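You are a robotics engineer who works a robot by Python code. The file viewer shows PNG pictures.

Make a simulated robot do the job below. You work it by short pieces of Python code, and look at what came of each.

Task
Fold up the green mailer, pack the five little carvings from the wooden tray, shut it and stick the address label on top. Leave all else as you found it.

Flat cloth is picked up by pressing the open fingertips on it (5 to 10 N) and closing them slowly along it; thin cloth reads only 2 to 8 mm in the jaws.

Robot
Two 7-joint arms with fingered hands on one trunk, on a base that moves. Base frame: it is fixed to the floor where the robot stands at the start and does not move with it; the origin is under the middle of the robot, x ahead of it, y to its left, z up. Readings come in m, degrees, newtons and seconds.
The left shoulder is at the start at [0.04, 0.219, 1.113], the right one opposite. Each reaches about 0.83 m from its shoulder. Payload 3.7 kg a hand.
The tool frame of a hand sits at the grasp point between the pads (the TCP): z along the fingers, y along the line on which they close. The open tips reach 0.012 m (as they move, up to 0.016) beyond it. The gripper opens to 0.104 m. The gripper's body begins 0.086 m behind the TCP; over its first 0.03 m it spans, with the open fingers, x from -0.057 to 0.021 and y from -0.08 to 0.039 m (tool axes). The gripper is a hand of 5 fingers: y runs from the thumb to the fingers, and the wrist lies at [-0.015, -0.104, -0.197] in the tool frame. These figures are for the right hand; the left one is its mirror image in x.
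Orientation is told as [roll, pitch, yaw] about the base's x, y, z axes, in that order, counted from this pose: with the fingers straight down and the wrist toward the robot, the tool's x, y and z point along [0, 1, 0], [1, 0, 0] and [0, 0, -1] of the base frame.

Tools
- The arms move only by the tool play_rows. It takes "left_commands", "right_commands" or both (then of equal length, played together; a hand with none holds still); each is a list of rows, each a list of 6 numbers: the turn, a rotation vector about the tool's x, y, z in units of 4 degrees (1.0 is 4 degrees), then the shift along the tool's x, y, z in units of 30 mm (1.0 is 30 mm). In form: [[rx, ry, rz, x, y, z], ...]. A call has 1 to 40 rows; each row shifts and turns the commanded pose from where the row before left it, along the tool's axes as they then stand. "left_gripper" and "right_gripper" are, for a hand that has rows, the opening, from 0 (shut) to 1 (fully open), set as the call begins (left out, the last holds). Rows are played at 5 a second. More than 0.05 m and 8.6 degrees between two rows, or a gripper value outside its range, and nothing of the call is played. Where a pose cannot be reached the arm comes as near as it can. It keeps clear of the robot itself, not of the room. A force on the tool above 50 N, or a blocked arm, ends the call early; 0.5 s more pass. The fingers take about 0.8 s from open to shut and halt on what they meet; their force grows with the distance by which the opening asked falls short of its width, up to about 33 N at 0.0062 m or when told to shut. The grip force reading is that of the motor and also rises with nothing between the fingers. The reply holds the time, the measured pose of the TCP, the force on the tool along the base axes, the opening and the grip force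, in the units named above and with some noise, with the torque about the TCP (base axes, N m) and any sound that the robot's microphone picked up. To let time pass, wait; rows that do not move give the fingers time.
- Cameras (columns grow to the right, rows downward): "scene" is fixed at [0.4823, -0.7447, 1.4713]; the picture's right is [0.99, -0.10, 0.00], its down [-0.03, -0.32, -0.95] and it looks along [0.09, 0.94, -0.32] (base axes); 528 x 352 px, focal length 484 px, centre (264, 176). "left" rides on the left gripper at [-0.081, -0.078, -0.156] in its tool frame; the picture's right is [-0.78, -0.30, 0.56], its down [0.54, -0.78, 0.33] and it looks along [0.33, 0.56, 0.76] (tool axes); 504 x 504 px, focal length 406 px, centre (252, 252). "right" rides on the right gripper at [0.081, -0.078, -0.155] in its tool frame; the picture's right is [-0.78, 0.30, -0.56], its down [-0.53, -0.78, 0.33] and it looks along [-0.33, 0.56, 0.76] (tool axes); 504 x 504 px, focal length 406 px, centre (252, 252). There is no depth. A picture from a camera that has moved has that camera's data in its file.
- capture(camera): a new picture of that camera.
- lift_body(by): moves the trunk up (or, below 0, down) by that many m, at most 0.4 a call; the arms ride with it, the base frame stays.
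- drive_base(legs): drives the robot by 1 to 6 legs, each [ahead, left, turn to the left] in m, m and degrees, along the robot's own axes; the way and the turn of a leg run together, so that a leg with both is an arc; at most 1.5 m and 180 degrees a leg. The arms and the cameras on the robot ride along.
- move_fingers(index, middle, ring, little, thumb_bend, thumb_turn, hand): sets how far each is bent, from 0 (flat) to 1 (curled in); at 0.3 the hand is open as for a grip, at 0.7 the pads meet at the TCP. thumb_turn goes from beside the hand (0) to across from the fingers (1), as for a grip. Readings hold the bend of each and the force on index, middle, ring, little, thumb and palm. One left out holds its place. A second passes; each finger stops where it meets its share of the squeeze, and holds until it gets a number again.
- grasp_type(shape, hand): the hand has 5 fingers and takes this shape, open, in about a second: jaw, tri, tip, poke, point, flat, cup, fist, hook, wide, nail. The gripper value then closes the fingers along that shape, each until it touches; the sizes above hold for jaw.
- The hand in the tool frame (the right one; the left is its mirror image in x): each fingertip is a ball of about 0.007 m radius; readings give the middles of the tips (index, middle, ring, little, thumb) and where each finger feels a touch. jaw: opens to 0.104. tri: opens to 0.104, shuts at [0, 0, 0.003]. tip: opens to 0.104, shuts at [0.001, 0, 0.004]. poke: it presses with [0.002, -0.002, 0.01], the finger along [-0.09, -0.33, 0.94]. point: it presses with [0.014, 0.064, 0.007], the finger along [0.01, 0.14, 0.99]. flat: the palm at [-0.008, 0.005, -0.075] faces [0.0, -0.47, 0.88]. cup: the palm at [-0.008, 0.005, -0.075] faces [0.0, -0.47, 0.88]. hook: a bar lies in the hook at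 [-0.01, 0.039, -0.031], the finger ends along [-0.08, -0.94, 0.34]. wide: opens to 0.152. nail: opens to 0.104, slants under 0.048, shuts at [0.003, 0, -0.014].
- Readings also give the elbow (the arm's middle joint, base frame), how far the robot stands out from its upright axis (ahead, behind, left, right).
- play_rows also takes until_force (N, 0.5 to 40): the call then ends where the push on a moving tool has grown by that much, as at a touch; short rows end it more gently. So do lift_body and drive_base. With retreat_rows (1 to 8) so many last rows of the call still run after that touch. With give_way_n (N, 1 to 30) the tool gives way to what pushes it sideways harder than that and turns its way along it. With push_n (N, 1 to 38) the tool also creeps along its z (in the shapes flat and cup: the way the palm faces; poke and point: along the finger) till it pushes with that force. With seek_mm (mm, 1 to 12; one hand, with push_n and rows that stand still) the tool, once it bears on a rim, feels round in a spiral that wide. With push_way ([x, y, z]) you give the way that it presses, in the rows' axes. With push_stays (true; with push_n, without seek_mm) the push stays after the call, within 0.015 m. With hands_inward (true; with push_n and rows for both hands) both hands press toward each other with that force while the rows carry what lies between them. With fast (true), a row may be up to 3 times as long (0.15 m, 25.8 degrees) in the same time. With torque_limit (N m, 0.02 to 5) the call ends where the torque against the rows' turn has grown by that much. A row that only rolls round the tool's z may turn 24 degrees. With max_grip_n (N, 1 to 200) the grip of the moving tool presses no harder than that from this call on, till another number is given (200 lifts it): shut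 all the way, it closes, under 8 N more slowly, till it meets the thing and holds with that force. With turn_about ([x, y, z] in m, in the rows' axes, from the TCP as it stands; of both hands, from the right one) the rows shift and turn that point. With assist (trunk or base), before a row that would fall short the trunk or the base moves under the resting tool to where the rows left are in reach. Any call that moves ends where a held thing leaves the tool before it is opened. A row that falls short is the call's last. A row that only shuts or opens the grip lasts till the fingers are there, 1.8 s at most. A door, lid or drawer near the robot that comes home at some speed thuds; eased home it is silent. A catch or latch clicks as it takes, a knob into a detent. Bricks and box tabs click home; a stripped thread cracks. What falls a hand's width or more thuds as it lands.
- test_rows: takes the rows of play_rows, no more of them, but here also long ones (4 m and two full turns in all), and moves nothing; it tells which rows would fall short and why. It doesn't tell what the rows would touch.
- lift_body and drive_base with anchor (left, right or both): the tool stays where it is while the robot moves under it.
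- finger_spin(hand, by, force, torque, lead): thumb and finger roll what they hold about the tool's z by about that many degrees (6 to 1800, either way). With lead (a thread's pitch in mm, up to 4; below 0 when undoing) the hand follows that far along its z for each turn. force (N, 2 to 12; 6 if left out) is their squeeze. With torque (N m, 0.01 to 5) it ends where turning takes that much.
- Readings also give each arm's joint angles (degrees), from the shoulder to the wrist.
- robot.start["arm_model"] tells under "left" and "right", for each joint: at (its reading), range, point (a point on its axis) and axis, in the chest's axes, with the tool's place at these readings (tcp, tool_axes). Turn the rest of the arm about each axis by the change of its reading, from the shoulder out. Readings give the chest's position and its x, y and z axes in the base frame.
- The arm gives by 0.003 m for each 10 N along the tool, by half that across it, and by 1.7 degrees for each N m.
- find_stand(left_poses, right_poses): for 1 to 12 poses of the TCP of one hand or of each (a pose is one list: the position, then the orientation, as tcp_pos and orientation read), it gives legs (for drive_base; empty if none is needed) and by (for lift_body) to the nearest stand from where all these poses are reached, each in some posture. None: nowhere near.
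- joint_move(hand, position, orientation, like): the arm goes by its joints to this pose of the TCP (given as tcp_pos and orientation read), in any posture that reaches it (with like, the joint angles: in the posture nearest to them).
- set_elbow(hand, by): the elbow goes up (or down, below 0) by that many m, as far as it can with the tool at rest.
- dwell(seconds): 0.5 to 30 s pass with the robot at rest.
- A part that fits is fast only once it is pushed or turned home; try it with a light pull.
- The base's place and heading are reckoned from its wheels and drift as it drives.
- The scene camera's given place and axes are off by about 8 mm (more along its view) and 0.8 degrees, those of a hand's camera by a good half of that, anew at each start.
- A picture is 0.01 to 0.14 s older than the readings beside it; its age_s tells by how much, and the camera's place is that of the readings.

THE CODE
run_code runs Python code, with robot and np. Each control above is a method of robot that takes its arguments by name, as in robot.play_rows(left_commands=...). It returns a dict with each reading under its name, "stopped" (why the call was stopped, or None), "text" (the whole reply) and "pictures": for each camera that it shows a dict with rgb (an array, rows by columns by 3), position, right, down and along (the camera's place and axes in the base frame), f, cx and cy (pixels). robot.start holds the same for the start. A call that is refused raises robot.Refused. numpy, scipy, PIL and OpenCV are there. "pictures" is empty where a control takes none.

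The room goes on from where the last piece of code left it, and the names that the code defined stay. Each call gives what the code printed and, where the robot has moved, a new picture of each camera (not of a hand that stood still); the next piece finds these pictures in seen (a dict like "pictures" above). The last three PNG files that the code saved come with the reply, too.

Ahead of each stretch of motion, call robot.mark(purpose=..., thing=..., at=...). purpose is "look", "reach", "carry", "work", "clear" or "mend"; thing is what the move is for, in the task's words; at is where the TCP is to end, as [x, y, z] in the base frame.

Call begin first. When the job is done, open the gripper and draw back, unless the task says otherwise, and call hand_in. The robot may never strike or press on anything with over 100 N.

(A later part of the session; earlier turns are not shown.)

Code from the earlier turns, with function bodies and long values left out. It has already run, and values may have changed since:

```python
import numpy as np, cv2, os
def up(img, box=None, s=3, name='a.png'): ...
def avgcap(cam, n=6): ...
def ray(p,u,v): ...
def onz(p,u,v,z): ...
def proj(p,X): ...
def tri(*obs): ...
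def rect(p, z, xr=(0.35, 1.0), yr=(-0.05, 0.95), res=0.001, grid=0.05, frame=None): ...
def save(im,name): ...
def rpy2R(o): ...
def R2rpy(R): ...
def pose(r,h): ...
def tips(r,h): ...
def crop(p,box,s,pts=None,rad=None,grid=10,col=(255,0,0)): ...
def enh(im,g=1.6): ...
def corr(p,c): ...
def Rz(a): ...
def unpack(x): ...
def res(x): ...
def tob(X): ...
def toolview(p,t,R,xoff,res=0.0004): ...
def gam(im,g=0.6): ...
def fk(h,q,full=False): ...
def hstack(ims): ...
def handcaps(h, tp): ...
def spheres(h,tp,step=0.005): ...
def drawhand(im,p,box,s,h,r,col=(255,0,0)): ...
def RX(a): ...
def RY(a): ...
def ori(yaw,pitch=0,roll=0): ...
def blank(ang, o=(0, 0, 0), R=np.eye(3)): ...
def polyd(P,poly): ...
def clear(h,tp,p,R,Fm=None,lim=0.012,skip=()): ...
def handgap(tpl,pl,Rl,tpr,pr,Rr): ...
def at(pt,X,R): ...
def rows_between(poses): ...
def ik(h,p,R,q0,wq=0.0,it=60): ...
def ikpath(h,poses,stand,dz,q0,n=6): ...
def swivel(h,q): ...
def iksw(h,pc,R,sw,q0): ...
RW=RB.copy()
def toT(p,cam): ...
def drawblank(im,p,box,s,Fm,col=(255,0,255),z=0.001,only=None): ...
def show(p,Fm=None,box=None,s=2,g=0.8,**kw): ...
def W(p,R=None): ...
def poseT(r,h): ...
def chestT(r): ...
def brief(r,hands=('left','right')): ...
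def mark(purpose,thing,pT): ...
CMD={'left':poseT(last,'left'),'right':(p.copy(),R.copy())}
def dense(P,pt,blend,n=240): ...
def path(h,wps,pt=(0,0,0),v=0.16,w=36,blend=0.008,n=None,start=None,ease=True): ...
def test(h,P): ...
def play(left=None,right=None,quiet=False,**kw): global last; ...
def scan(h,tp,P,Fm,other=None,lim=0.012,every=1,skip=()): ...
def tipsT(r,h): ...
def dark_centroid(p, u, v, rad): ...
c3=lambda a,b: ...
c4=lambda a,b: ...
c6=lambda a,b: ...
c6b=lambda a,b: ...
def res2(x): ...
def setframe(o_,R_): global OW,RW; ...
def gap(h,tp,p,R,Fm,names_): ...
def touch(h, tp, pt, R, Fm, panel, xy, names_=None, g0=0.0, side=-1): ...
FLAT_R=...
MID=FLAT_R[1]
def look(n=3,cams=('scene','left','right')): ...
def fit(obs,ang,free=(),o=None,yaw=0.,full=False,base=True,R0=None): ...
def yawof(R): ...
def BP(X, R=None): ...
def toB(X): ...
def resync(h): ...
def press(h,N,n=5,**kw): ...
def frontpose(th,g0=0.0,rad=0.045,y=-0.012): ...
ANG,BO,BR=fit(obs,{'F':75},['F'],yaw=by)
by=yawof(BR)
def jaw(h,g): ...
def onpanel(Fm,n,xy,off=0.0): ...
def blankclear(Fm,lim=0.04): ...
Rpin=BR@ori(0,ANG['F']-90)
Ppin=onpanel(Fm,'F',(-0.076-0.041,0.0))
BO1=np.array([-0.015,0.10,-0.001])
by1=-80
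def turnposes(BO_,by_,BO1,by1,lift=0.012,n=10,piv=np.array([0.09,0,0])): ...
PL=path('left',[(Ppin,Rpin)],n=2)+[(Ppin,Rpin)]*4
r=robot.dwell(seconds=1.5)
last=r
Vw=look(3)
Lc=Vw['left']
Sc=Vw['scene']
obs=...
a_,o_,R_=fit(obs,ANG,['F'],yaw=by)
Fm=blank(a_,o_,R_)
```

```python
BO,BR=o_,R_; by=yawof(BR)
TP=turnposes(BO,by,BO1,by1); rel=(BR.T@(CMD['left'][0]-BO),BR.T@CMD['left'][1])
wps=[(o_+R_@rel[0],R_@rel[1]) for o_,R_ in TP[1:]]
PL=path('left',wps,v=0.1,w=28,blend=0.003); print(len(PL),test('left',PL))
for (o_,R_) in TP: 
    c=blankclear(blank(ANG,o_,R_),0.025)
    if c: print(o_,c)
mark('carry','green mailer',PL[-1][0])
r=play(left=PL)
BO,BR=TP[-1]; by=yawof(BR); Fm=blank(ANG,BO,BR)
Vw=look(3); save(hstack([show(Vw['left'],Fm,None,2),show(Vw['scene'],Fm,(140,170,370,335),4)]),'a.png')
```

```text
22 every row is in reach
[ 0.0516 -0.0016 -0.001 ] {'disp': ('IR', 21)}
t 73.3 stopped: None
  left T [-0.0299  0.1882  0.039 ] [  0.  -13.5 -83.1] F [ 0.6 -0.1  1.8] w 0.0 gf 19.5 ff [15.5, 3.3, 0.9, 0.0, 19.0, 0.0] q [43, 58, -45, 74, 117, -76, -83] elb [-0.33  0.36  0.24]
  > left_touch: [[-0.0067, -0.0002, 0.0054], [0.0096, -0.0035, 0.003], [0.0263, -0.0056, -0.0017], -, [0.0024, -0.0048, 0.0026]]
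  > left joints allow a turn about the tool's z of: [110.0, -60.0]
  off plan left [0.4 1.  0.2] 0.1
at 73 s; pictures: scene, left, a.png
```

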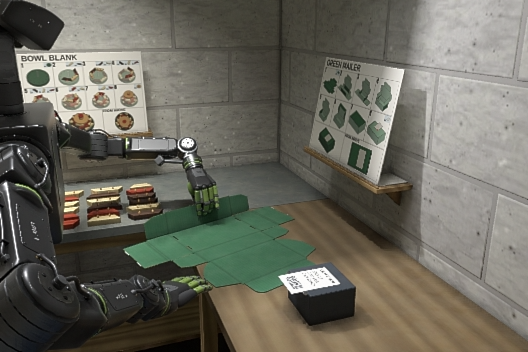

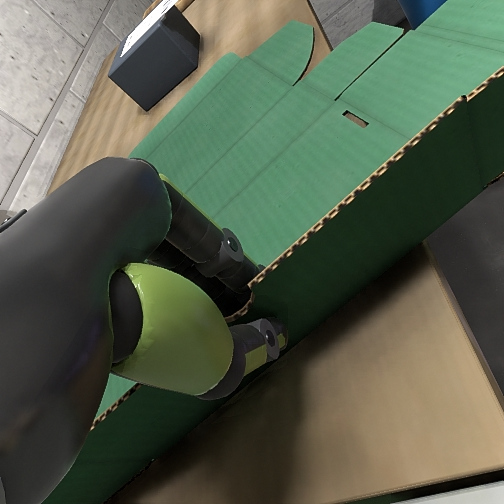

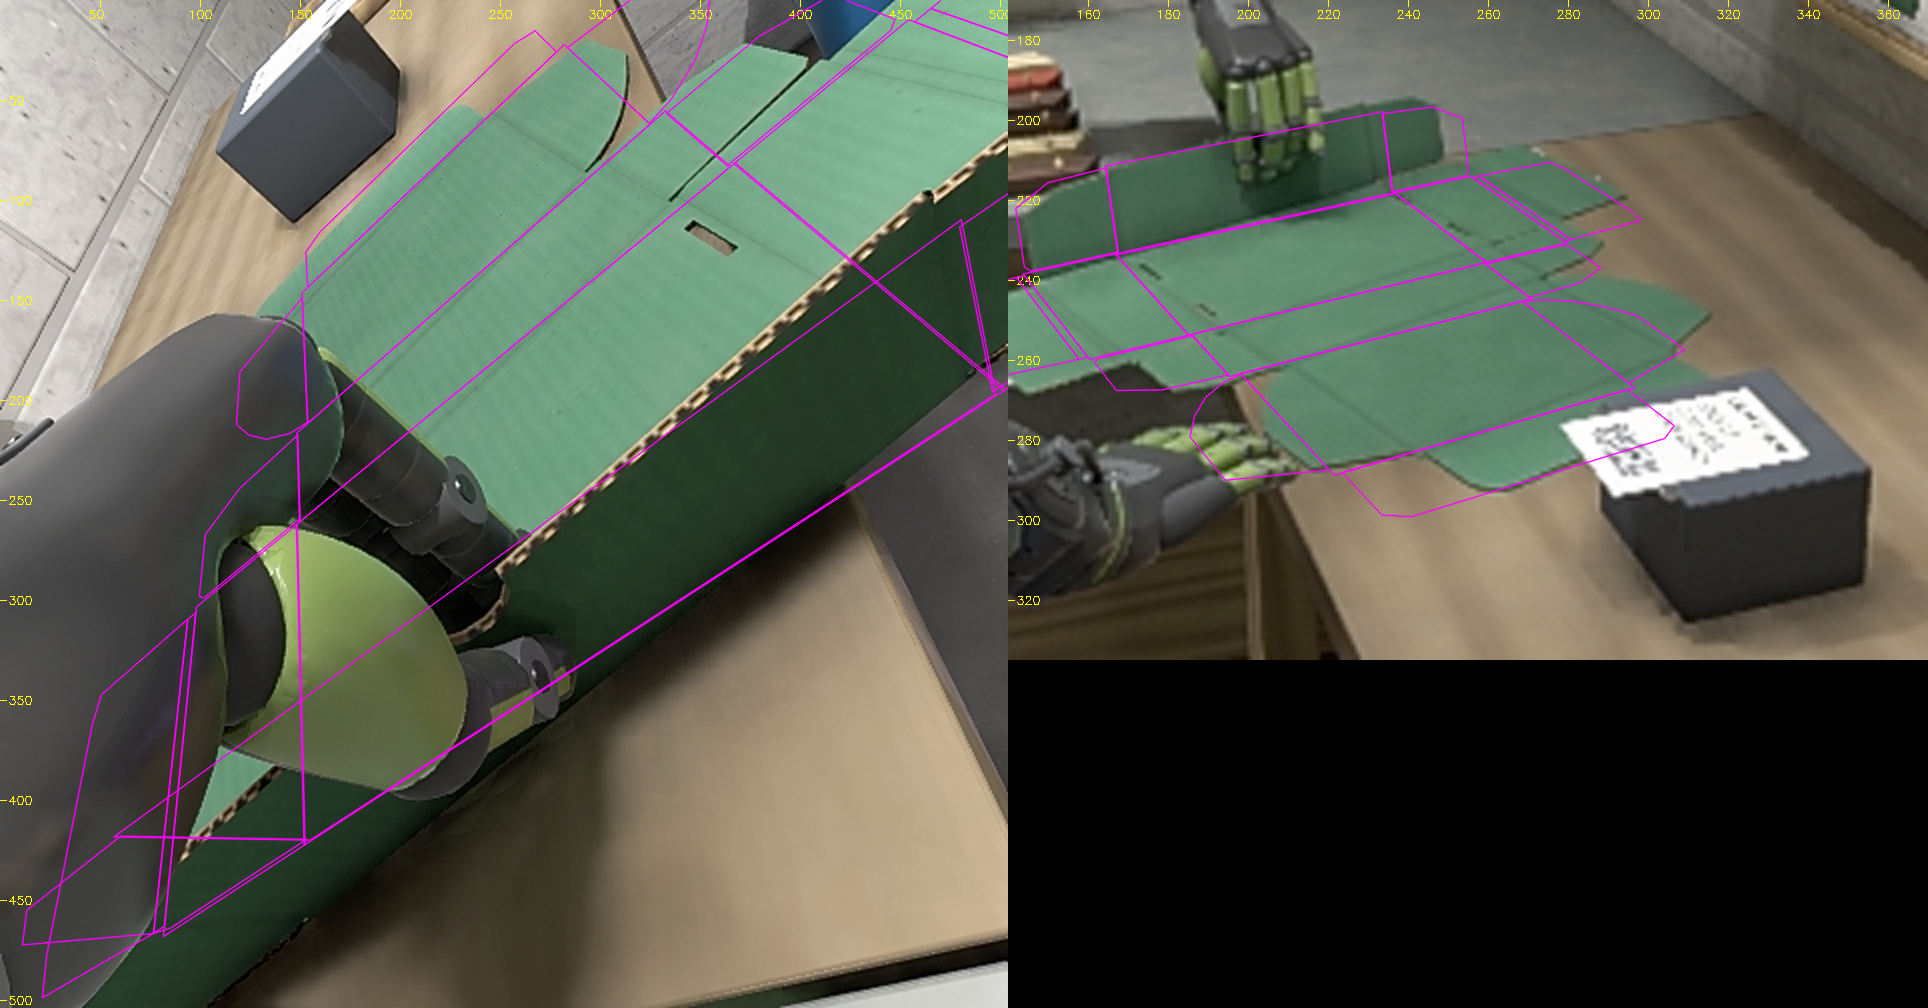

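```python
Lc=Vw['left']; Sc=Vw['scene']
def sc4(a,b,x0=140,y0=170,off=1008): return (x0+(a-off)/4,y0+b/4)
obs=[(Lc,'base',(.0398,-.1116),dark_centroid(Lc,355.5,119,26)),(Lc,'base',(.076,-.116),(335,100)),(Lc,'lid',(.145,-.1075),(293,85.5)),(Lc,'DR',(.263,-.166),(290,20)),(Lc,'eBR',(.126,-.186),(372,22)),(Lc,'F',(-.144,-.1155,0),(463,96)),
(Sc,'DL',(.263,.166),sc4(1711,314)),(Sc,'IL',(.0692,.260),sc4(1628,197)),(Sc,'base',(.0398,-.1116),sc4(1207,311)),(Sc,'base',(-.0398,-.1116),sc4(1151,272))]
a_,BO,BR=fit(obs,ANG,['F'],yaw=-70); by=yawof(BR)
rel=(BR.T@(CMD['left'][0]-BO),BR.T@CMD['left'][1]); print(rel[0],R2rpy(rel[1]))
BO1=np.array([-0.02,0.10,-0.001]); R1=Rz(-80)
PL=path('left',[(BO1+R1@rel[0]+[0,0,0.001],R1@rel[1])],v=0.05,w=15); print(len(PL),test('left',PL))
mark('carry','green mailer',PL[-1][0])
r=play(left=PL); BO,BR=BO1,R1; by=-80; Fm=blank(ANG,BO,BR)
Vw=look(3); save(hstack([show(Vw['left'],Fm,(200,0,504,300),3),show(Vw['scene'],Fm,(140,170,370,335),4)]),'a.png')
```

```text
fit o [-0.0053  0.1094 -0.001 ] rpy [  0.    0.  -71.7] {'F': 78.1} res [-0.6 -0.5  0.7  0.3 -0.3  0.6  0.7  0.1 -0.1 -0.1  0.  -0.1  0.4 -0.   0.2 -0.3 -0.2  0.1  0.2  0.2]
[-0.0817  0.0007  0.0398] [ -0.     -13.6366 -11.3011]
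6 every row is in reach
t 75.3 stopped: None
  left T [-0.0329  0.1816  0.0406] [ -0.1 -13.5 -91.7] F [0.1 0.4 0.2] w 0.0 gf 19.8 ff [14.9, 2.6, 1.5, 0.0, 19.0, 0.1] q [47, 54, -48, 70, 117, -83, -89] elb [-0.3   0.35  0.23]
  > left_touch: [[-0.0064, -0.0001, 0.0047], [0.0088, -0.0031, 0.0036], [0.0256, -0.0054, -0.0015], -, [0.0018, -0.0043, 0.0019]]
  > left joints allow a turn about the tool's z of: [100.0, -230.0]
  off plan left [0.6 1.  0.8] 0.4
at 75 s; pictures: scene, left, a.png
```

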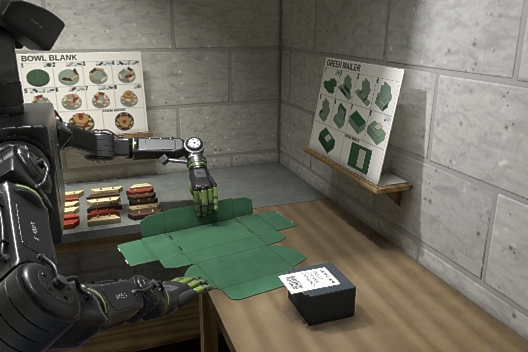

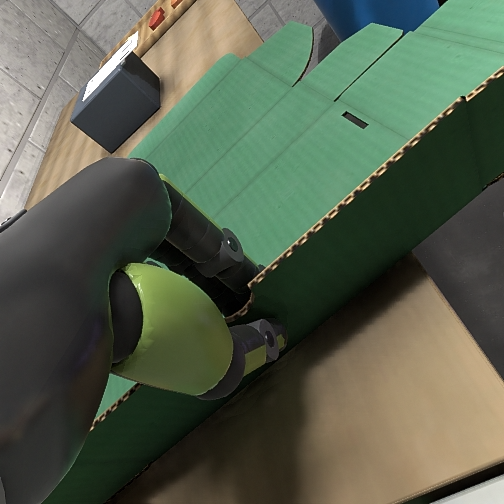

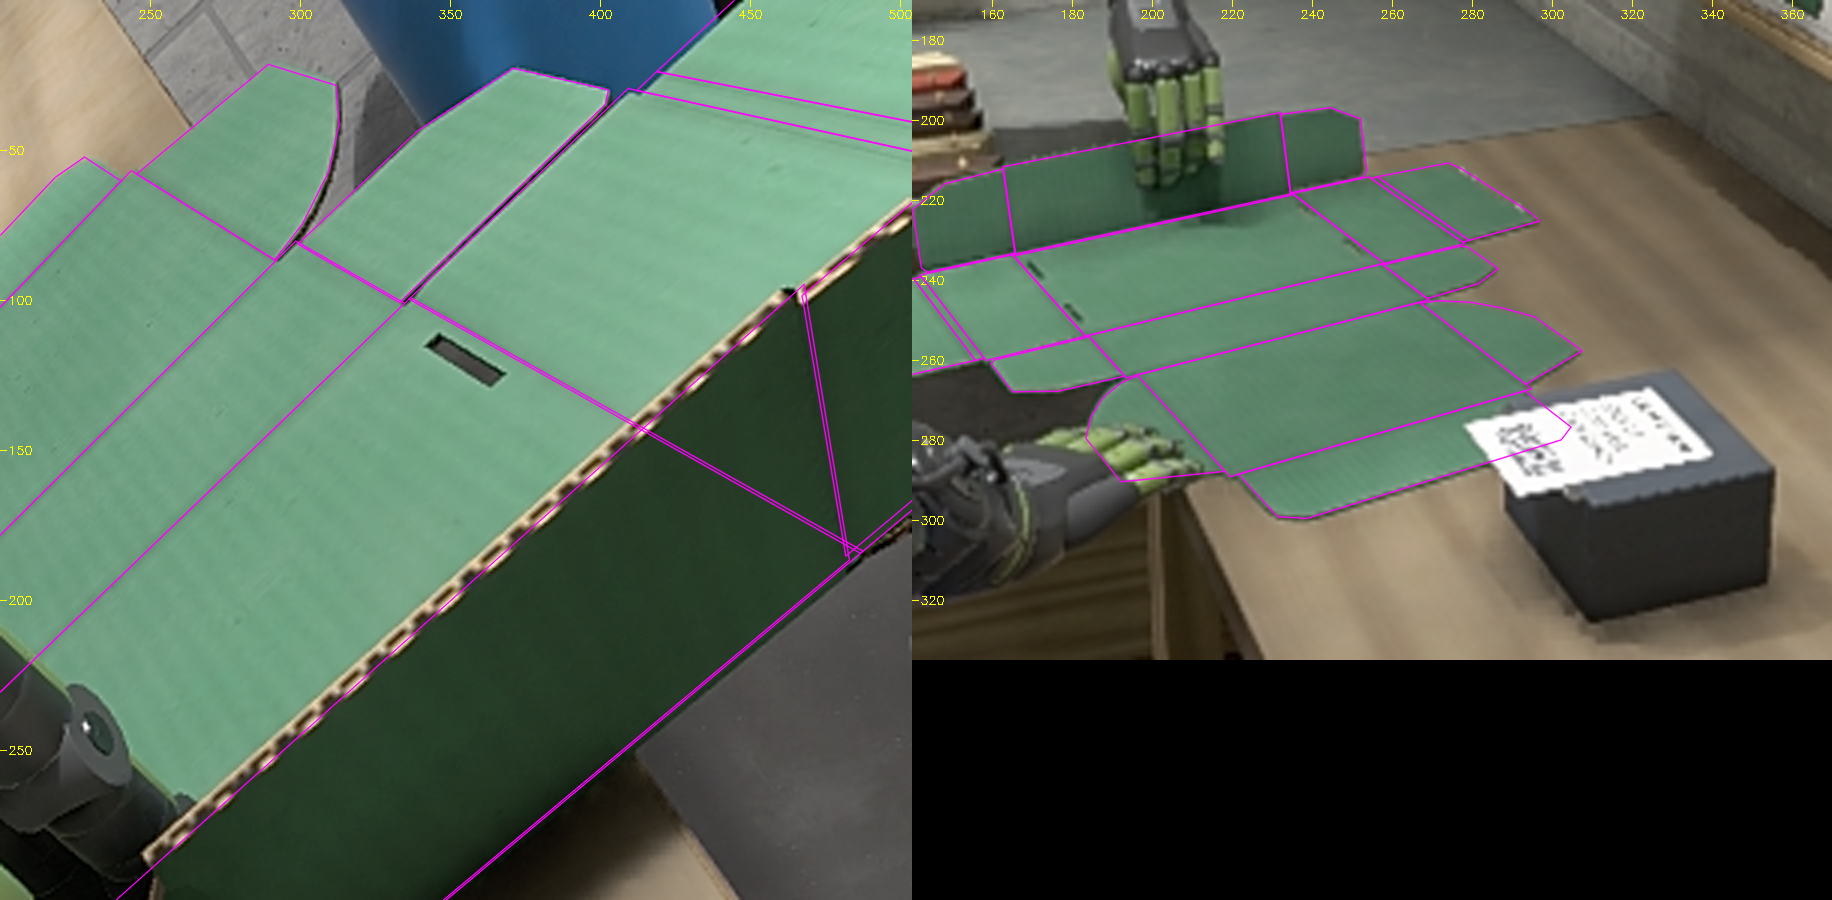

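```python
ANG={'F':76}
hold3=at(jaw('left',1)[1],BP((-0.036,0.0,0.0125)),BR@ori(-3,3,0))
def backang(th,xy):
    X,Y=xy; a=dict(ANG); a['B']=th; lid=0
    for _ in range(5):
        g=0.042*np.cos(np.radians(th+lid)); lever=(X-0.076) if X<=0.145 else (X-0.145)+0.069*np.cos(np.radians(lid))
        N=(0.0035*min(th,65)+g)/lever
        lid=(N*max(X-0.145,0)-0.022*np.cos(np.radians(th+lid)))/0.0032
    a['lid']=max(lid,0) if th<12 else lid; a['DR']=N*max(-Y-0.1075,0)/0.0021 if th>0 else 0
    return a
sched=[(0,(0.203,-0.146),42,-20),(10,(0.203,-0.14),45,-20),(20,(0.195,-0.125),48,-20),(30,(0.178,-0.10),52,-20),(42,(0.155,-0.075),57,-20),(55,(0.134,-0.05),62,-19),(70,(0.124,-0.03),68,-15),(90,(0.123,-0.015),72,-10),(110,(0.123,-0.01),74,-5),(124,(0.123,-0.01),74,-2),(135,(0.123,-0.01),74,0)]
wpsB=[]
for th,xy,hd,pit in sched:
    a_=backang(th,xy); F_=blank(a_,BO,BR); pan='B' if xy[0]<=0.145 else ('lid' if xy[1]>-0.1075 else 'DR')
    w_=touch('right',FLAT_R,MID,ori(hd,pit),F_,pan,xy,['B','lid','DR']); wpsB.append(w_)
    print(th,round(a_['lid']),round(a_['DR']),w_[0]+w_[1]@MID,clear('right',FLAT_R,*w_,F_,0.02),'| L:',clear('left',jaw('left',1),*hold3,F_,0.02,('table','base')),handgap(jaw('left',1),*hold3,FLAT_R,*w_)[0],blankclear(F_,0.03))
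t0=wpsB[0][0]+wpsB[0][1]@MID
wA=[at(MID,(-0.165,-0.185,0.02),ori(46,-20)),at(MID,(-0.180,-0.155,-0.028),ori(42,-20)),at(MID,t0+[0,0,-0.004],ori(42,-20))]
PR=path('right',wA,pt=MID,v=0.12,blend=0.006); scan('right',FLAT_R,PR,blank(ANG,BO,BR),None,0.01)
print(len(PR),test('right',path('right',wA+wpsB,pt=MID)))
print(clear('left',jaw('left',1),*hold3,blank(ANG,BO,BR),0.03))
```

```text
0 0 0 [-0.1285 -0.1253 -0.0282] table:ring 9 DR:ring 0 | L: bench:thumb 16 259 {}
10 4 9 [-0.1246 -0.124   0.0161] table:ring 18 DR:ring 0 | L: bench:thumb 16 255 {}
20 8 8 [-0.1119 -0.1111  0.0331] lid:middle 17 DR:index 0 | L: bench:thumb 16 240 {}
30 9 0 [-0.0884 -0.0882  0.0391] lid:index 10 DR:index 0 | L: bench:thumb 16 213 {}
42 2 0 [-0.0685 -0.0571  0.0399] B:index 3 lid:index 0 eBR:index 12 DR:index 1 | L: bench:thumb 16 178 {}
55 -4 0 [-0.048  -0.0291  0.0374] B:index -0 lid:index 3 eBR:thumb 12 DR:thumb 9 | L: bench:thumb 16 147 {}
70 -3 0 [-0.0313 -0.0089  0.0394] B:index 0 lid:index 8 DR:thumb 18 | L: bench:thumb 16 126 {}
90 0 0 [-0.0197  0.0119  0.046 ] B:index 0 lid:index 9 | L: bench:thumb 16 105 {}
110 3 0 [-0.0181  0.0318  0.0459] B:middle 0 lid:index 9 | L: bench:thumb 16 86 {}
124 4 0 [-0.0201  0.0428  0.0424] B:middle 0 lid:index 9 | L: bench:thumb 16 74 {}
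135 5 0 [-0.0214  0.0506  0.0379] B:middle 0 lid:index 10 | L: bench:thumb 16 lid:palm -6 T:flange -15 66 {}
   row 9 DR:ring 6 
   row 10 table:ring 9 DR:ring 4 
11 every row is in reach
table:middle 8 bench:thumb 16 base:middle 6 F:palm 22
at 75 s; pictures: scene
```

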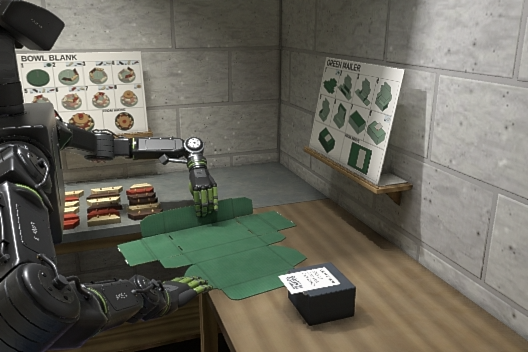

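```python
hold3=at(jaw('left',1)[1],BP((-0.041,0.0,0.0105)),BR@ori(-3,2,0))
PL=[CMD['left']]*4+path('left',[hold3],v=0.05)
mark('reach','back wall of the green mailer',PR[-1][0])
r=play(left=PL,right=PR,left_gripper=1.0); print(toB(tipsT(r,'left'))); print(tipsT(r,'right'))
resync('left'); mark('work','base of the green mailer',hold3[0])
r=press('left',20,6); print(toB(tipsT(r,'left')))
Fm=blank(ANG,BO,BR); Vw=look(2); save(hstack([show(Vw['left'],Fm,None,2),show(Vw['right'],Fm,None,2)]),'b.png')
```

```text
t 78.3 stopped: None
  left T [-0.0449  0.199   0.0143] [  0.3   1.9 -83.2] F [-0.6  0.5 -0.2] w 0.104 gf 0.1 ff [0.0, 0.1, 0.0, 0.0, 0.0, 0.0] q [46, 60, -52, 84, 103, -72, -73] elb [-0.33  0.36  0.25]
  right T [-0.2058 -0.1751 -0.0812] [  0.1 -20.   42.4] F [ 0.3 -0.3  0.1] w 0.0 gf 0.0 ff [0.1, 0.0, 0.1, 0.1, 0.0, 0.1] q [10, 50, -72, 124, -23, -35, 59] elb [-0.41 -0.56  0.14]
  > left joints allow a turn about the tool's z of: [120.0, -210.0]
  > right joints allow a turn about the tool's z of: [110.0, -80.0]
  off plan left [ 0.3  1.6 -2.2] 0.4
  off plan right [-1.3  3.3  2.1] 0.5
[[-0.0448 -0.0174  0.0097]
 [-0.043   0.0008  0.0078]
 [-0.0401  0.0157  0.0113]
 [-0.0422  0.0328  0.0315]
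 [-0.1617 -0.0039  0.0139]]
[[-0.1534 -0.111  -0.0259]
 [-0.1297 -0.1212 -0.0259]
 [-0.1223 -0.1433 -0.0248]
 [-0.1248 -0.1758 -0.0214]
 [-0.2055 -0.1209 -0.018 ]]
t 80.0 stopped: None
  left T [-0.0445  0.1975  0.0122] [  1.2  -0.3 -83.2] F [-2.9  4.4 18.6] w 0.1035 gf 0.1 ff [0.1, 19.5, 0.0, 0.0, 0.1, 0.0] q [44, 60, -51, 82, 105, -71, -76] elb [-0.33  0.37  0.24]
  > left_mean force: [-2.08, 2.96, 14.33]
  > left_touch: [-, [0.0068, 0.0609, 0.0119], -, -, -]
  > right_mean force: [0.08, 0.14, -0.26]
  > left joints allow a turn about the tool's z of: [120.0, -210.0]
  off plan left [ 0.5 -1.5 -2.1] 2.4
[[-0.0431 -0.0172  0.0097]
 [-0.0416  0.0016  0.0092]
 [-0.0385  0.0159  0.0119]
 [-0.0414  0.0328  0.0322]
 [-0.1602 -0.0037  0.0095]]
at 80 s; pictures: scene, right, left
```

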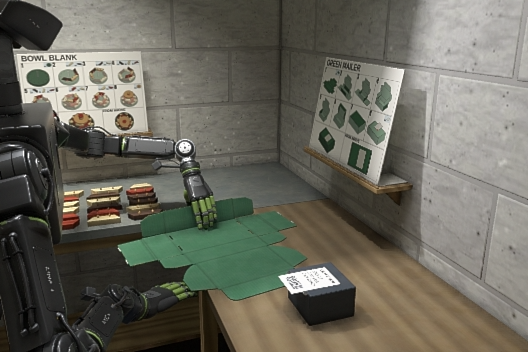

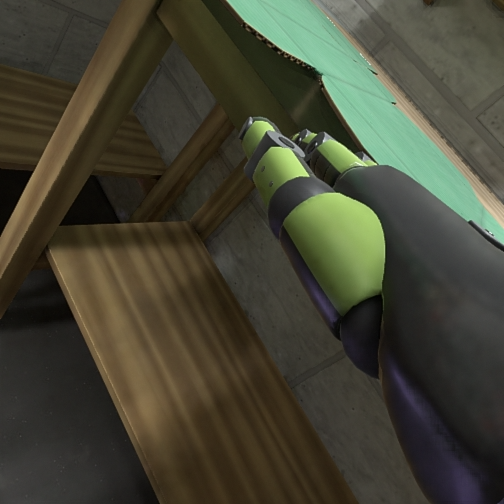

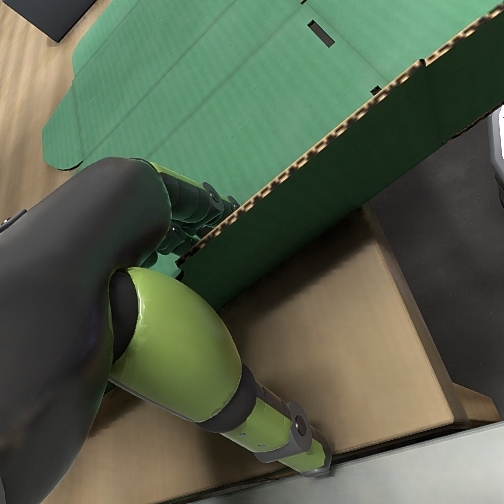

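```python
resync('right')
PR=path('right',wpsB[:7],pt=MID,v=0.06,w=25,blend=0.003); PR+=[PR[-1]]*2
mark('work','back wall of the green mailer',PR[-1][0])
r=play(right=PR); brief(r,('left',))
Fm=blank(backang(70,(0.124,-0.03)),BO,BR); Vw=look(2); save(hstack([show(Vw['left'],Fm,(0,0,504,400),2),show(Vw['scene'],Fm,(110,120,340,335),4)]),'b.png')
```

```text
t 84.7 stopped: None
  right T [-0.0778 -0.093   0.0055] [ -0.1 -18.2  68.7] F [-5.  -6.6 12.6] w 0.0 gf 0.0 ff [21.8, 0.1, 0.0, 0.0, 0.0, 0.0] q [71, 36, -104, 106, 45, -17, 25] elb [-0.21 -0.51  0.27]
  > left_mean force: [2.03, 8.24, 19.05]
  > left_touch: [-, [0.005, 0.0634, 0.0113], -, -, -]
  > right_mean force: [-3.45, -7.0, 9.3]
  > right_touch: [[0.0148, 0.1071, -0.0289], -, -, -, -]
  > right joints allow a turn about the tool's z of: [120.0, -10.0]
  off plan right [-0.1  0.8  9. ] 3.3
t 84.7 stopped: None
  left T [-0.0404  0.2002  0.0111] [  1.4  -0.3 -82.1] F [ 2.7  6.5 19.6] w 0.1041 gf 0.1 ff [0.0, 19.1, 0.1, 0.0, 0.0, 0.0] q [44, 60, -51, 82, 105, -70, -75] elb [-0.33  0.37  0.24]
  > left_mean force: [2.03, 8.24, 19.05]
  > left_touch: [-, [0.005, 0.0634, 0.0113], -, -, -]
  > right_mean force: [-3.45, -7.0, 9.3]
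  > right_touch: [[0.0148, 0.1071, -0.0289], -, -, -, -]
  > right joints allow a turn about the tool's z of: [120.0, -10.0]
at 85 s; pictures: scene, right, b.png
```

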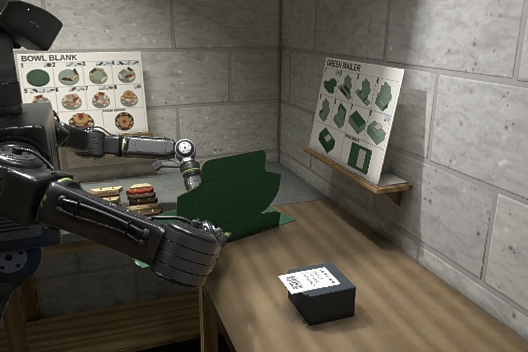

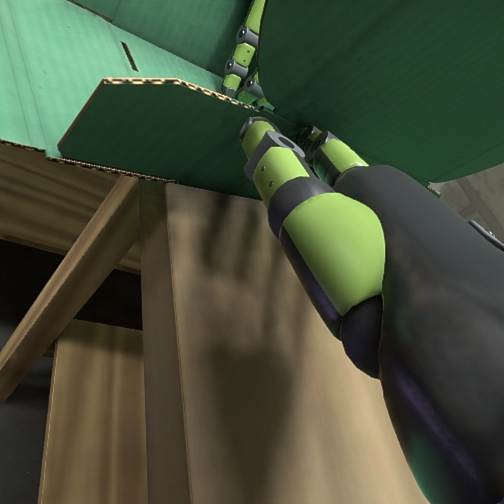

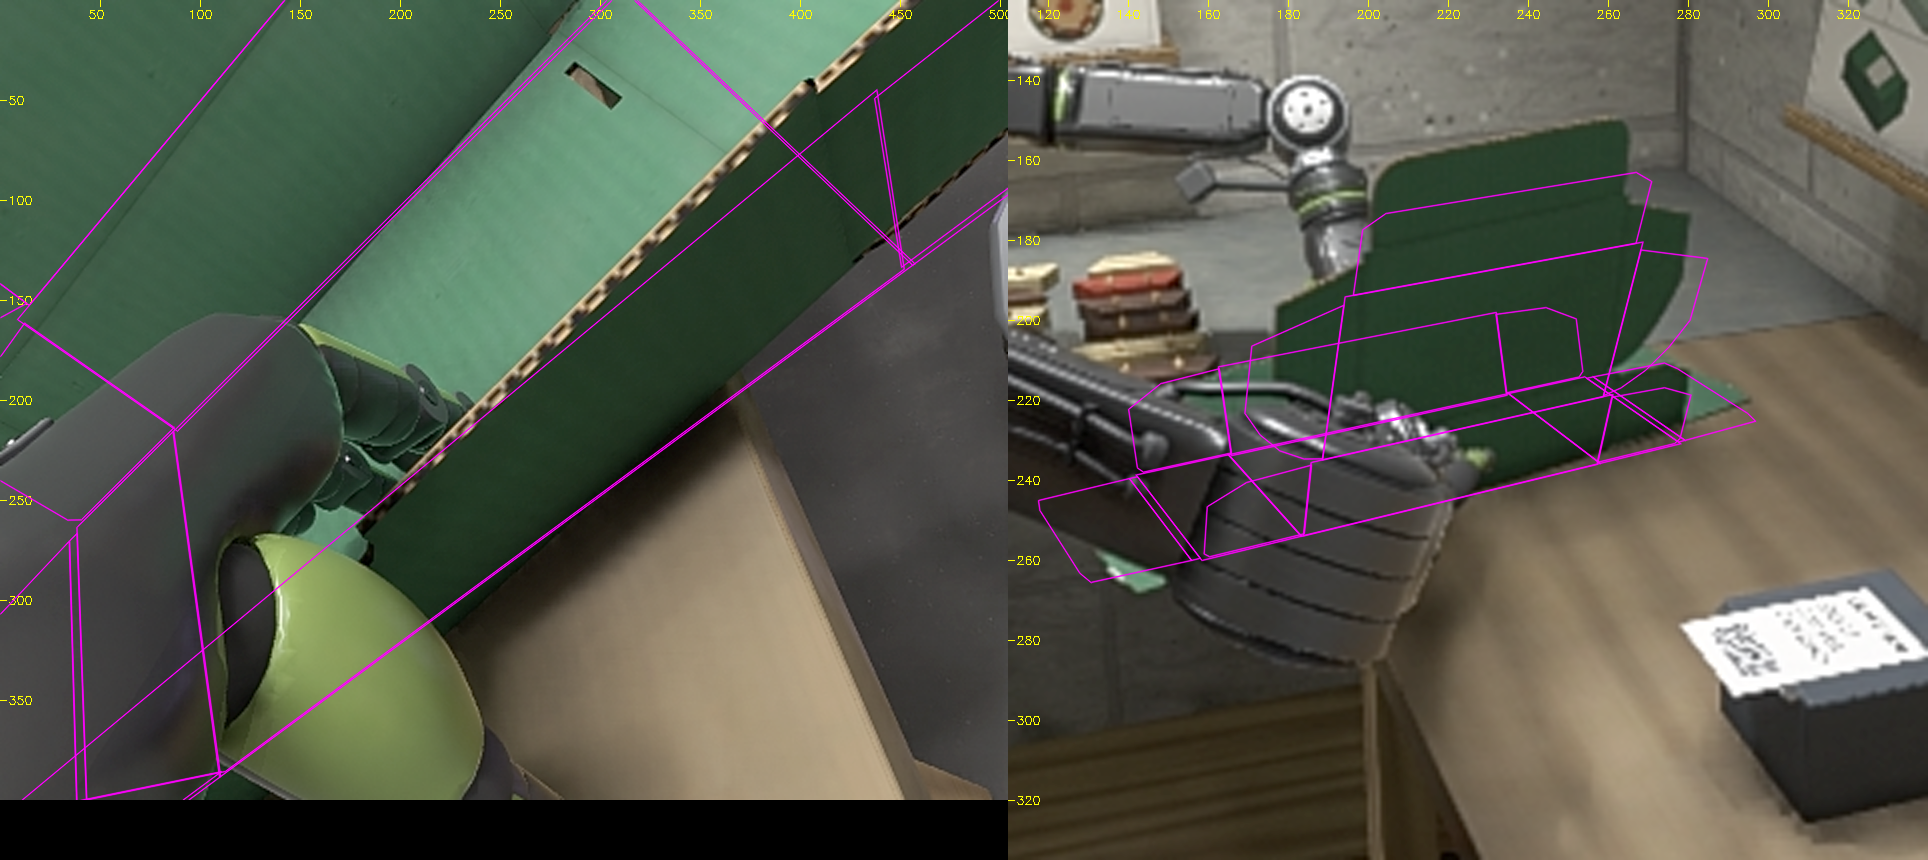

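```python
Lc=Vw['left']; Sc=Vw['scene']; Rc=Vw['right']
s4=lambda a,b:(110+(a-1008)/4,120+b/4)
obs=[(Lc,'base',(.0398,-.1116),dark_centroid(Lc,296,43,26)),(Lc,'base',(.076,-.116),(276,14)),(Lc,'F',(-.144,-.1155,0),(404,42)),(Lc,'F',(-.144,-.011,0),(181,262)),(Sc,'IL',(.0692,.260),s4(1750,400)),(Sc,'IR',(.0692,-.260),s4(1158,593)),
(Rc,'eBR',(.126,-.186,0),(103,80)),(Rc,'eBR',(.082,-.186,0),(57,150)),(Rc,'eBR',(.140,-.160,0),(178,81)),(Sc,'DL',(.263,.166),s4(1690,215)),(Sc,'DR',(.263,-.166),s4(1276,307))]
a_,o_,R_=fit(obs,{'F':76,'B':60,'lid':15},['B','lid'],yaw=-72); Fm=blank(a_,o_,R_)
p_,Rr=poseT(last,'right'); X=p_+Rr@np.array([0.0148,0.1071,-0.0289])
for n in ('B','lid'): print(n,(X-Fm[n][1])@Fm[n][0], 'force',(RW.T@np.array(last['right_force']))@Fm[n][0])
print((tipsT(last,'right')-Fm['B'][1])@Fm['B'][0])
save(hstack([show(Rc,Fm,(30,0,460,260),2),show(Sc,Fm,(110,120,340,335),4)]),'a.png')
```

```text
fit o [-0.0065  0.1042 -0.001 ] rpy [  0.    0.  -73.6] {'B': 81.4, 'lid': 0.9} res [-0.1 -1.9 -0.7  1.6  0.6 -1.8 -2.1  1.6  1.3  0.6 -5.  -0.5 -0.6  0.8 -0.8 -0.3  2.4 -1.3 -0.1 -0.3  0.1  0.4]
B [ 0.1442 -0.0792 -0.0004] force [13.1932 -6.6181 -2.9833]
lid [ 0.1442 -0.0792 -0.0004] force [13.1471 -6.6181 -3.1806]
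[[ 0.1431 -0.08   -0.0091]
 [ 0.1321 -0.0584 -0.0176]
 [ 0.1374 -0.0474 -0.0371]
 [ 0.1516 -0.0432 -0.0678]
 [ 0.1493 -0.132  -0.0273]]
at 85 s; pictures: a.png
```

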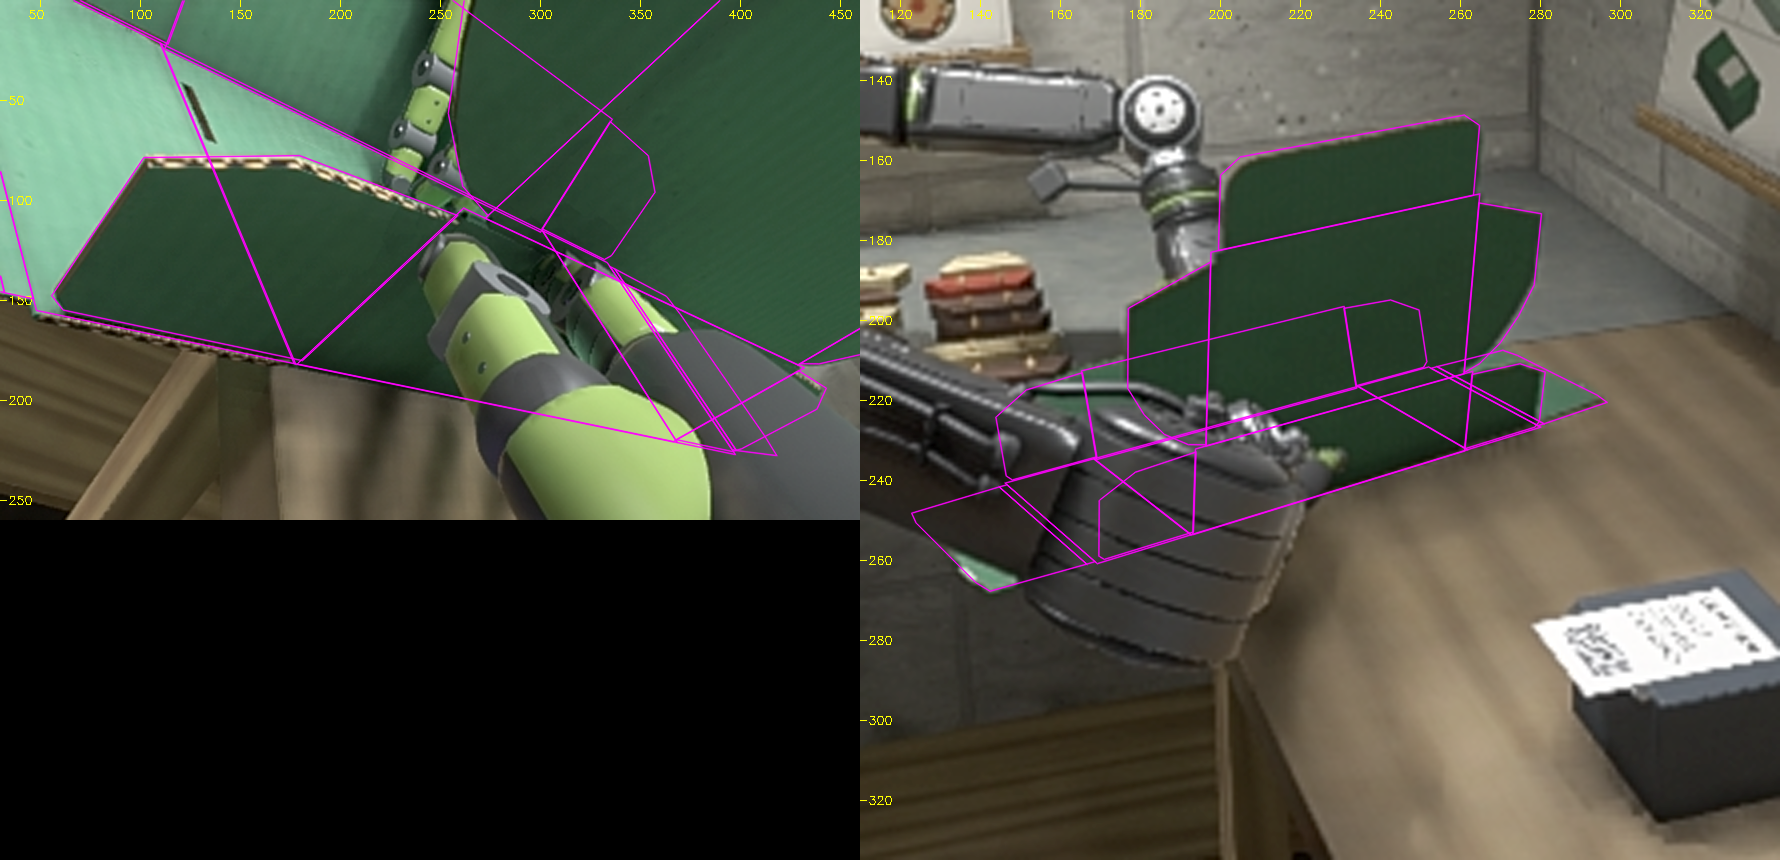

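```python
BO,BR=o_,R_; by=yawof(BR)
def backpose(th,xy,hd,pit,g0=-0.0):
    F_=blank({'F':76,'B':th},BO,BR); return touch('right',FLAT_R,MID,ori(hd,pit),F_,'B',xy,['B','lid'],g0+0.001)
w1=backpose(81,(0.132,-0.058),70,-18); w2=backpose(84,(0.131,-0.058),85,-15); w3=backpose(88,(0.130,-0.058),98,-12); w4=backpose(98,(0.125,-0.055),98,-10)
for w_,th in ((w1,81),(w2,84),(w3,88),(w4,98)):
    F_=blank({'F':76,'B':th},BO,BR); print(clear('right',FLAT_R,*w_,F_,0.02), ((w_[0]+FLAT_R[:3]@w_[1].T)-F_['B'][1])@F_['B'][0])
PR=path('right',[w1,w2,w3,w4],pt=MID,v=0.03,w=22,blend=0.002); PR+=[PR[-1]]*2; print(len(PR),test('right',PR))
mark('mend','back wall of the green mailer',PR[-1][0])
r=play(right=PR); brief(r,('left',))
Fm=blank({'F':76,'B':98},BO,BR); Vw=look(2); save(hstack([show(Vw['right'],Fm,(0,0,504,300),2),show(Vw['scene'],Fm,(110,120,340,335),4)]),'b.png')
```

```text
B:index 1 lid:index 5 eBR:thumb 19 DR:index 17 [[ 0.1357 -0.0826 -0.009 ]
 [ 0.132  -0.058  -0.0155]
 [ 0.14   -0.0462 -0.0343]]
B:index 1 lid:index 5 DR:index 19 [[ 0.1362 -0.0832 -0.009 ]
 [ 0.131  -0.058  -0.009 ]
 [ 0.1381 -0.0413 -0.0243]]
B:middle 1 lid:index 9 [[ 0.1359 -0.0824 -0.0147]
 [ 0.13   -0.058  -0.009 ]
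 [ 0.1363 -0.0382 -0.0202]]
B:middle 1 lid:index 13 [[ 0.1301 -0.0794 -0.0155]
 [ 0.125  -0.055  -0.009 ]
 [ 0.1295 -0.0351 -0.021 ]]
16 every row is in reach
t 88.5 stopped: None
  right T [-0.0339 -0.0859  0.02  ] [ -0.4 -11.6  97.9] F [-1.  -1.8  8.8] w 0.0 gf 0.1 ff [0.0, 10.5, 0.1, 0.0, 0.0, 0.0] q [100, 9, -144, 78, 21, 33, 65] elb [-0.15 -0.38  0.4 ]
  > left_mean force: [-1.71, 5.17, 20.74]
  > left_touch: [-, [0.0075, 0.0633, 0.0106], -, -, -]
  > right_mean force: [0.06, -2.0, 7.07]
  > right_touch: [-, [-0.0089, 0.1182, -0.0244], -, -, -]
  > right joints allow a turn about the tool's z of: [210.0, -360.0]
  off plan right [0.6 0.6 5.6] 1.7
t 88.5 stopped: None
  left T [-0.0408  0.1986  0.0107] [  1.3  -0.7 -82.8] F [-0.5  4.2 20.6] w 0.1041 gf 0.1 ff [0.0, 20.1, 0.0, 0.0, 0.1, 0.1] q [44, 60, -51, 82, 105, -71, -76] elb [-0.33  0.36  0.24]
  > left_mean force: [-1.71, 5.17, 20.74]
  > left_touch: [-, [0.0075, 0.0633, 0.0106], -, -, -]
  > right_mean force: [0.06, -2.0, 7.07]
  > right_touch: [-, [-0.0089, 0.1182, -0.0244], -, -, -]
  > right joints allow a turn about the tool's z of: [210.0, -360.0]
at 88 s; pictures: scene, right, b.png
```

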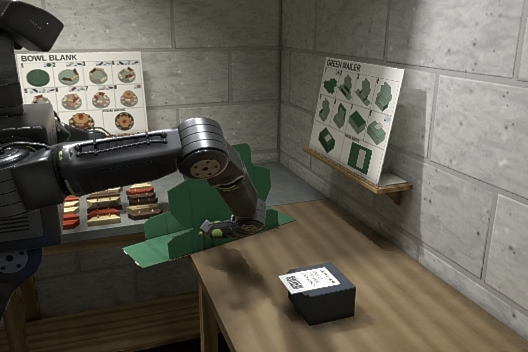

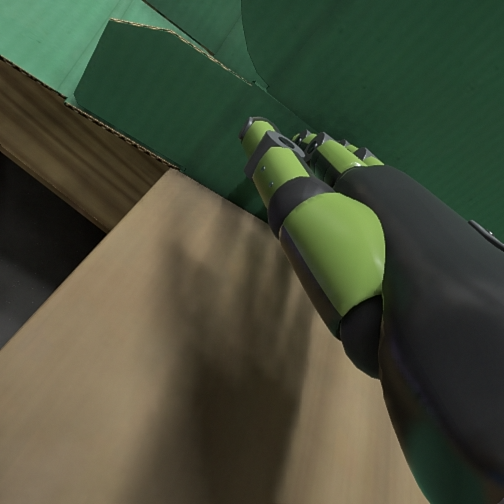

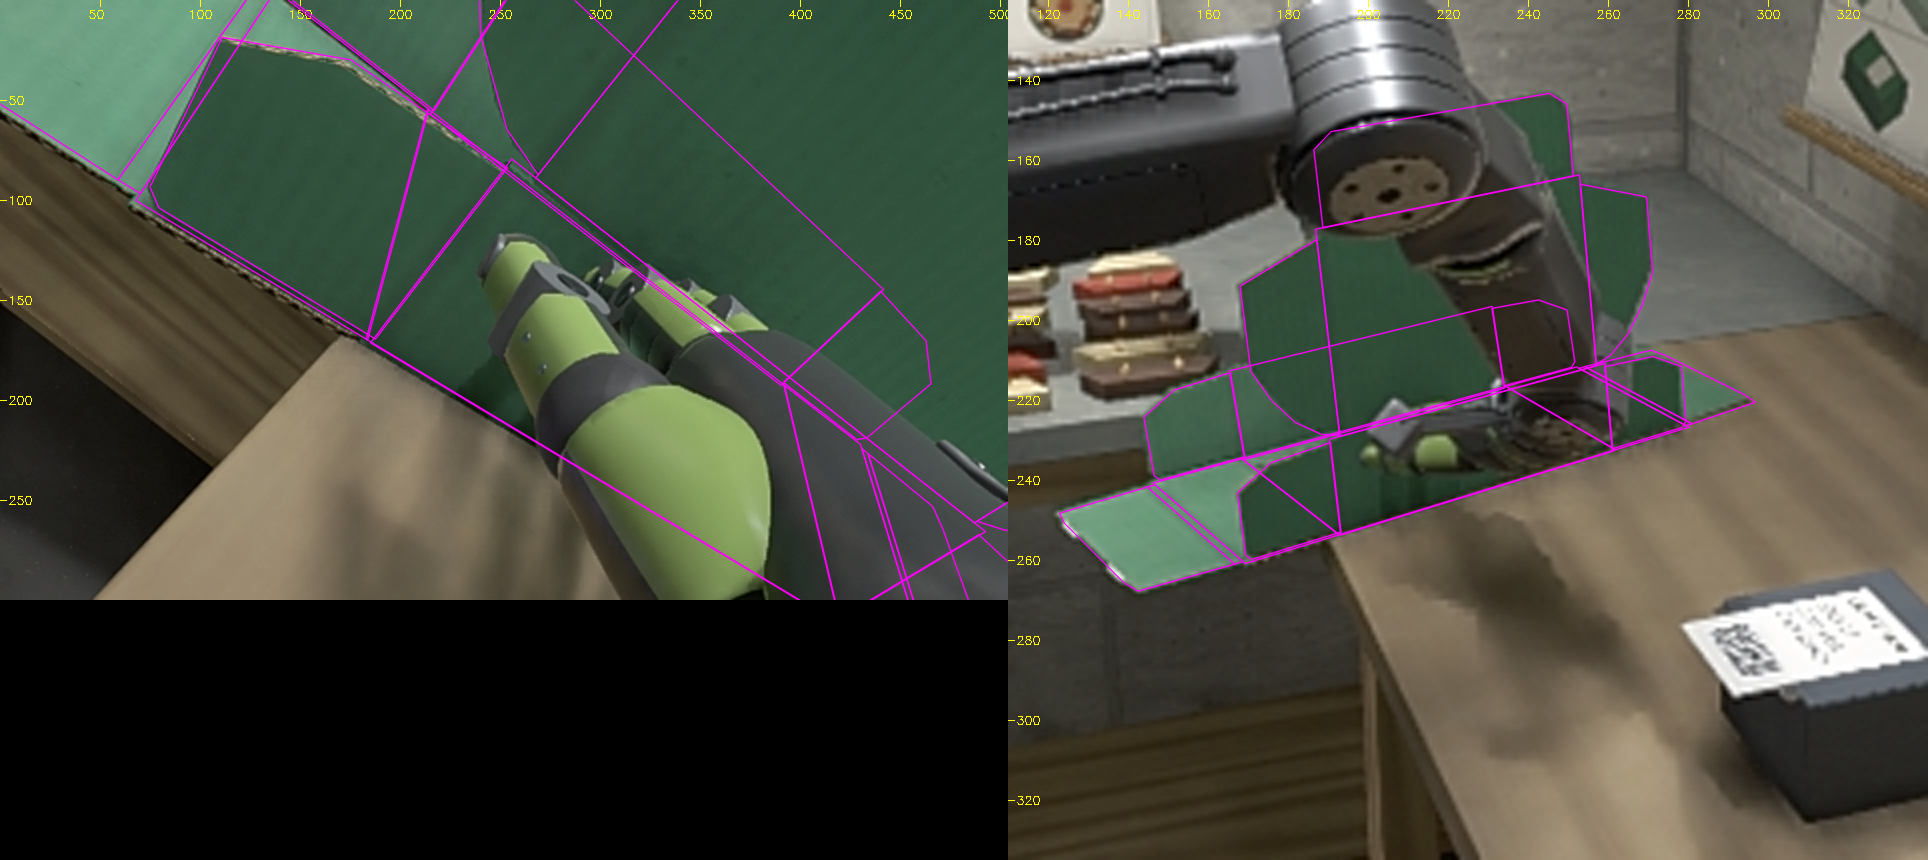

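```python
def contacts(r,h,Fm,pan):
    p_,R_=poseT(r,h); tc=r.get(h+'_touch'); Rp,t=Fm[pan]
    if tc is not None:
        for i,c in enumerate(tc):
            if c is not None and not isinstance(c,str): print('  finger',i,'touch on',pan,(p_+R_@np.array(c)-t)@Rp)
    f=r.get(h+'_mean force',r[h+'_force']); print('  force in panel axes',(RW.T@np.array(f))@Rp)
    print('  tips',((tipsT(r,h)-t)@Rp).round(4).tolist())
print(last['right_touch'],last['right_fingertips'],last['right_bend'])
contacts(last,'right',Fm,'B')
```

```text
[None, [-0.0089, 0.1182, -0.0244], None, None, None] [[0.0118, 0.0957, -0.0244], [-0.0098, 0.1108, -0.0254], [-0.0321, 0.0963, -0.0211], [-0.0551, 0.0762, -0.036], [0.0399, 0.0562, -0.0467]] [0.0, 0.0, 0.01, 0.0, 0.7, 0.0]
  finger 1 touch on B [ 0.1455 -0.055   0.0002]
  force in panel axes [ 6.7572 -0.9646 -2.7199]
  tips [[0.1382, -0.0787, -0.0177], [0.1439, -0.0552, -0.0072], [0.1347, -0.0351, -0.0226], [0.1417, -0.0158, -0.0496], [0.1465, -0.113, -0.0578]]
at 88 s; pictures: none, as the robot has not moved
```

```python
NAIL=np.array([-0.0113,0.1115,-0.0155])
def groove(th,hd,pit,dr=-0.003):
    F_=blank({'F':76,'B':th},BO,BR); return at(NAIL,onpanel(F_,'B',(0.1452+dr,-0.055),-0.0003),ori(hd,pit))
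wps=[groove(100,98,-11),groove(110,98,-8),groove(121,98,-4),groove(132,98,0)]
PR=path('right',wps,pt=NAIL,v=0.03,blend=0.002); PR+=[PR[-1]]*3; print(len(PR),test('right',PR),handgap(jaw('left',1),*poseT(last,'left'),FLAT_R,*wps[-1]))
mark('work','back wall of the green mailer',PR[-1][0])
r=play(right=PR); brief(r,('left',))
Fm=blank({'F':76,'B':132},BO,BR); contacts(r,'right',Fm,'B')
Vw=look(2); save(hstack([show(Vw['right'],Fm,(0,0,504,300),2),show(Vw['scene'],Fm,(110,120,340,335),4)]),'b.png')
```

```text
15 every row is in reach (79, 'middle', 'middle')
t 91.8 stopped: None
  right T [-0.0427 -0.0541  0.0333] [-0.5 -0.6 98. ] F [-0.6 -0.4  2.5] w 0.0 gf 0.0 ff [0.0, 7.2, 0.0, 0.0, 0.0, 0.1] q [105, 2, -141, 80, 0, 28, 91] elb [-0.15 -0.34  0.43]
  > left_mean force: [-0.93, 3.22, 19.94]
  > left_touch: [-, [0.0075, 0.0617, 0.011], -, -, -]
  > right_mean force: [-0.29, -1.07, 2.23]
  > right_touch: [-, [-0.0101, 0.1127, -0.0175], -, -, -]
  > right joints allow a turn about the tool's z of: [120.0, -80.0]
  off plan right [ 3.2 -0.2  0.4] 0.8
t 91.8 stopped: None
  left T [-0.0411  0.1976  0.0097] [  1.3  -0.6 -83. ] F [ 0.2  3.1 19.9] w 0.1036 gf 0.1 ff [0.1, 19.8, 0.0, 0.1, 0.1, 0.0] q [44, 60, -51, 82, 105, -71, -76] elb [-0.33  0.37  0.24]
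  > left_mean force: [-0.93, 3.22, 19.94]
  > left_touch: [-, [0.0075, 0.0617, 0.011], -, -, -]
  > right_mean force: [-0.29, -1.07, 2.23]
  > right_touch: [-, [-0.0101, 0.1127, -0.0175], -, -, -]
  > right joints allow a turn about the tool's z of: [120.0, -80.0]
  finger 1 touch on B [ 0.1451 -0.0533 -0.0027]
  force in panel axes [ 1.1392 -0.7935 -2.0675]
  tips [[0.1408, -0.0775, -0.0172], [0.1417, -0.0538, -0.0084], [0.1354, -0.034, -0.0204], [0.1302, -0.0142, -0.0469], [0.1333, -0.1112, -0.0578]]
at 92 s; pictures: scene, right, b.png
```

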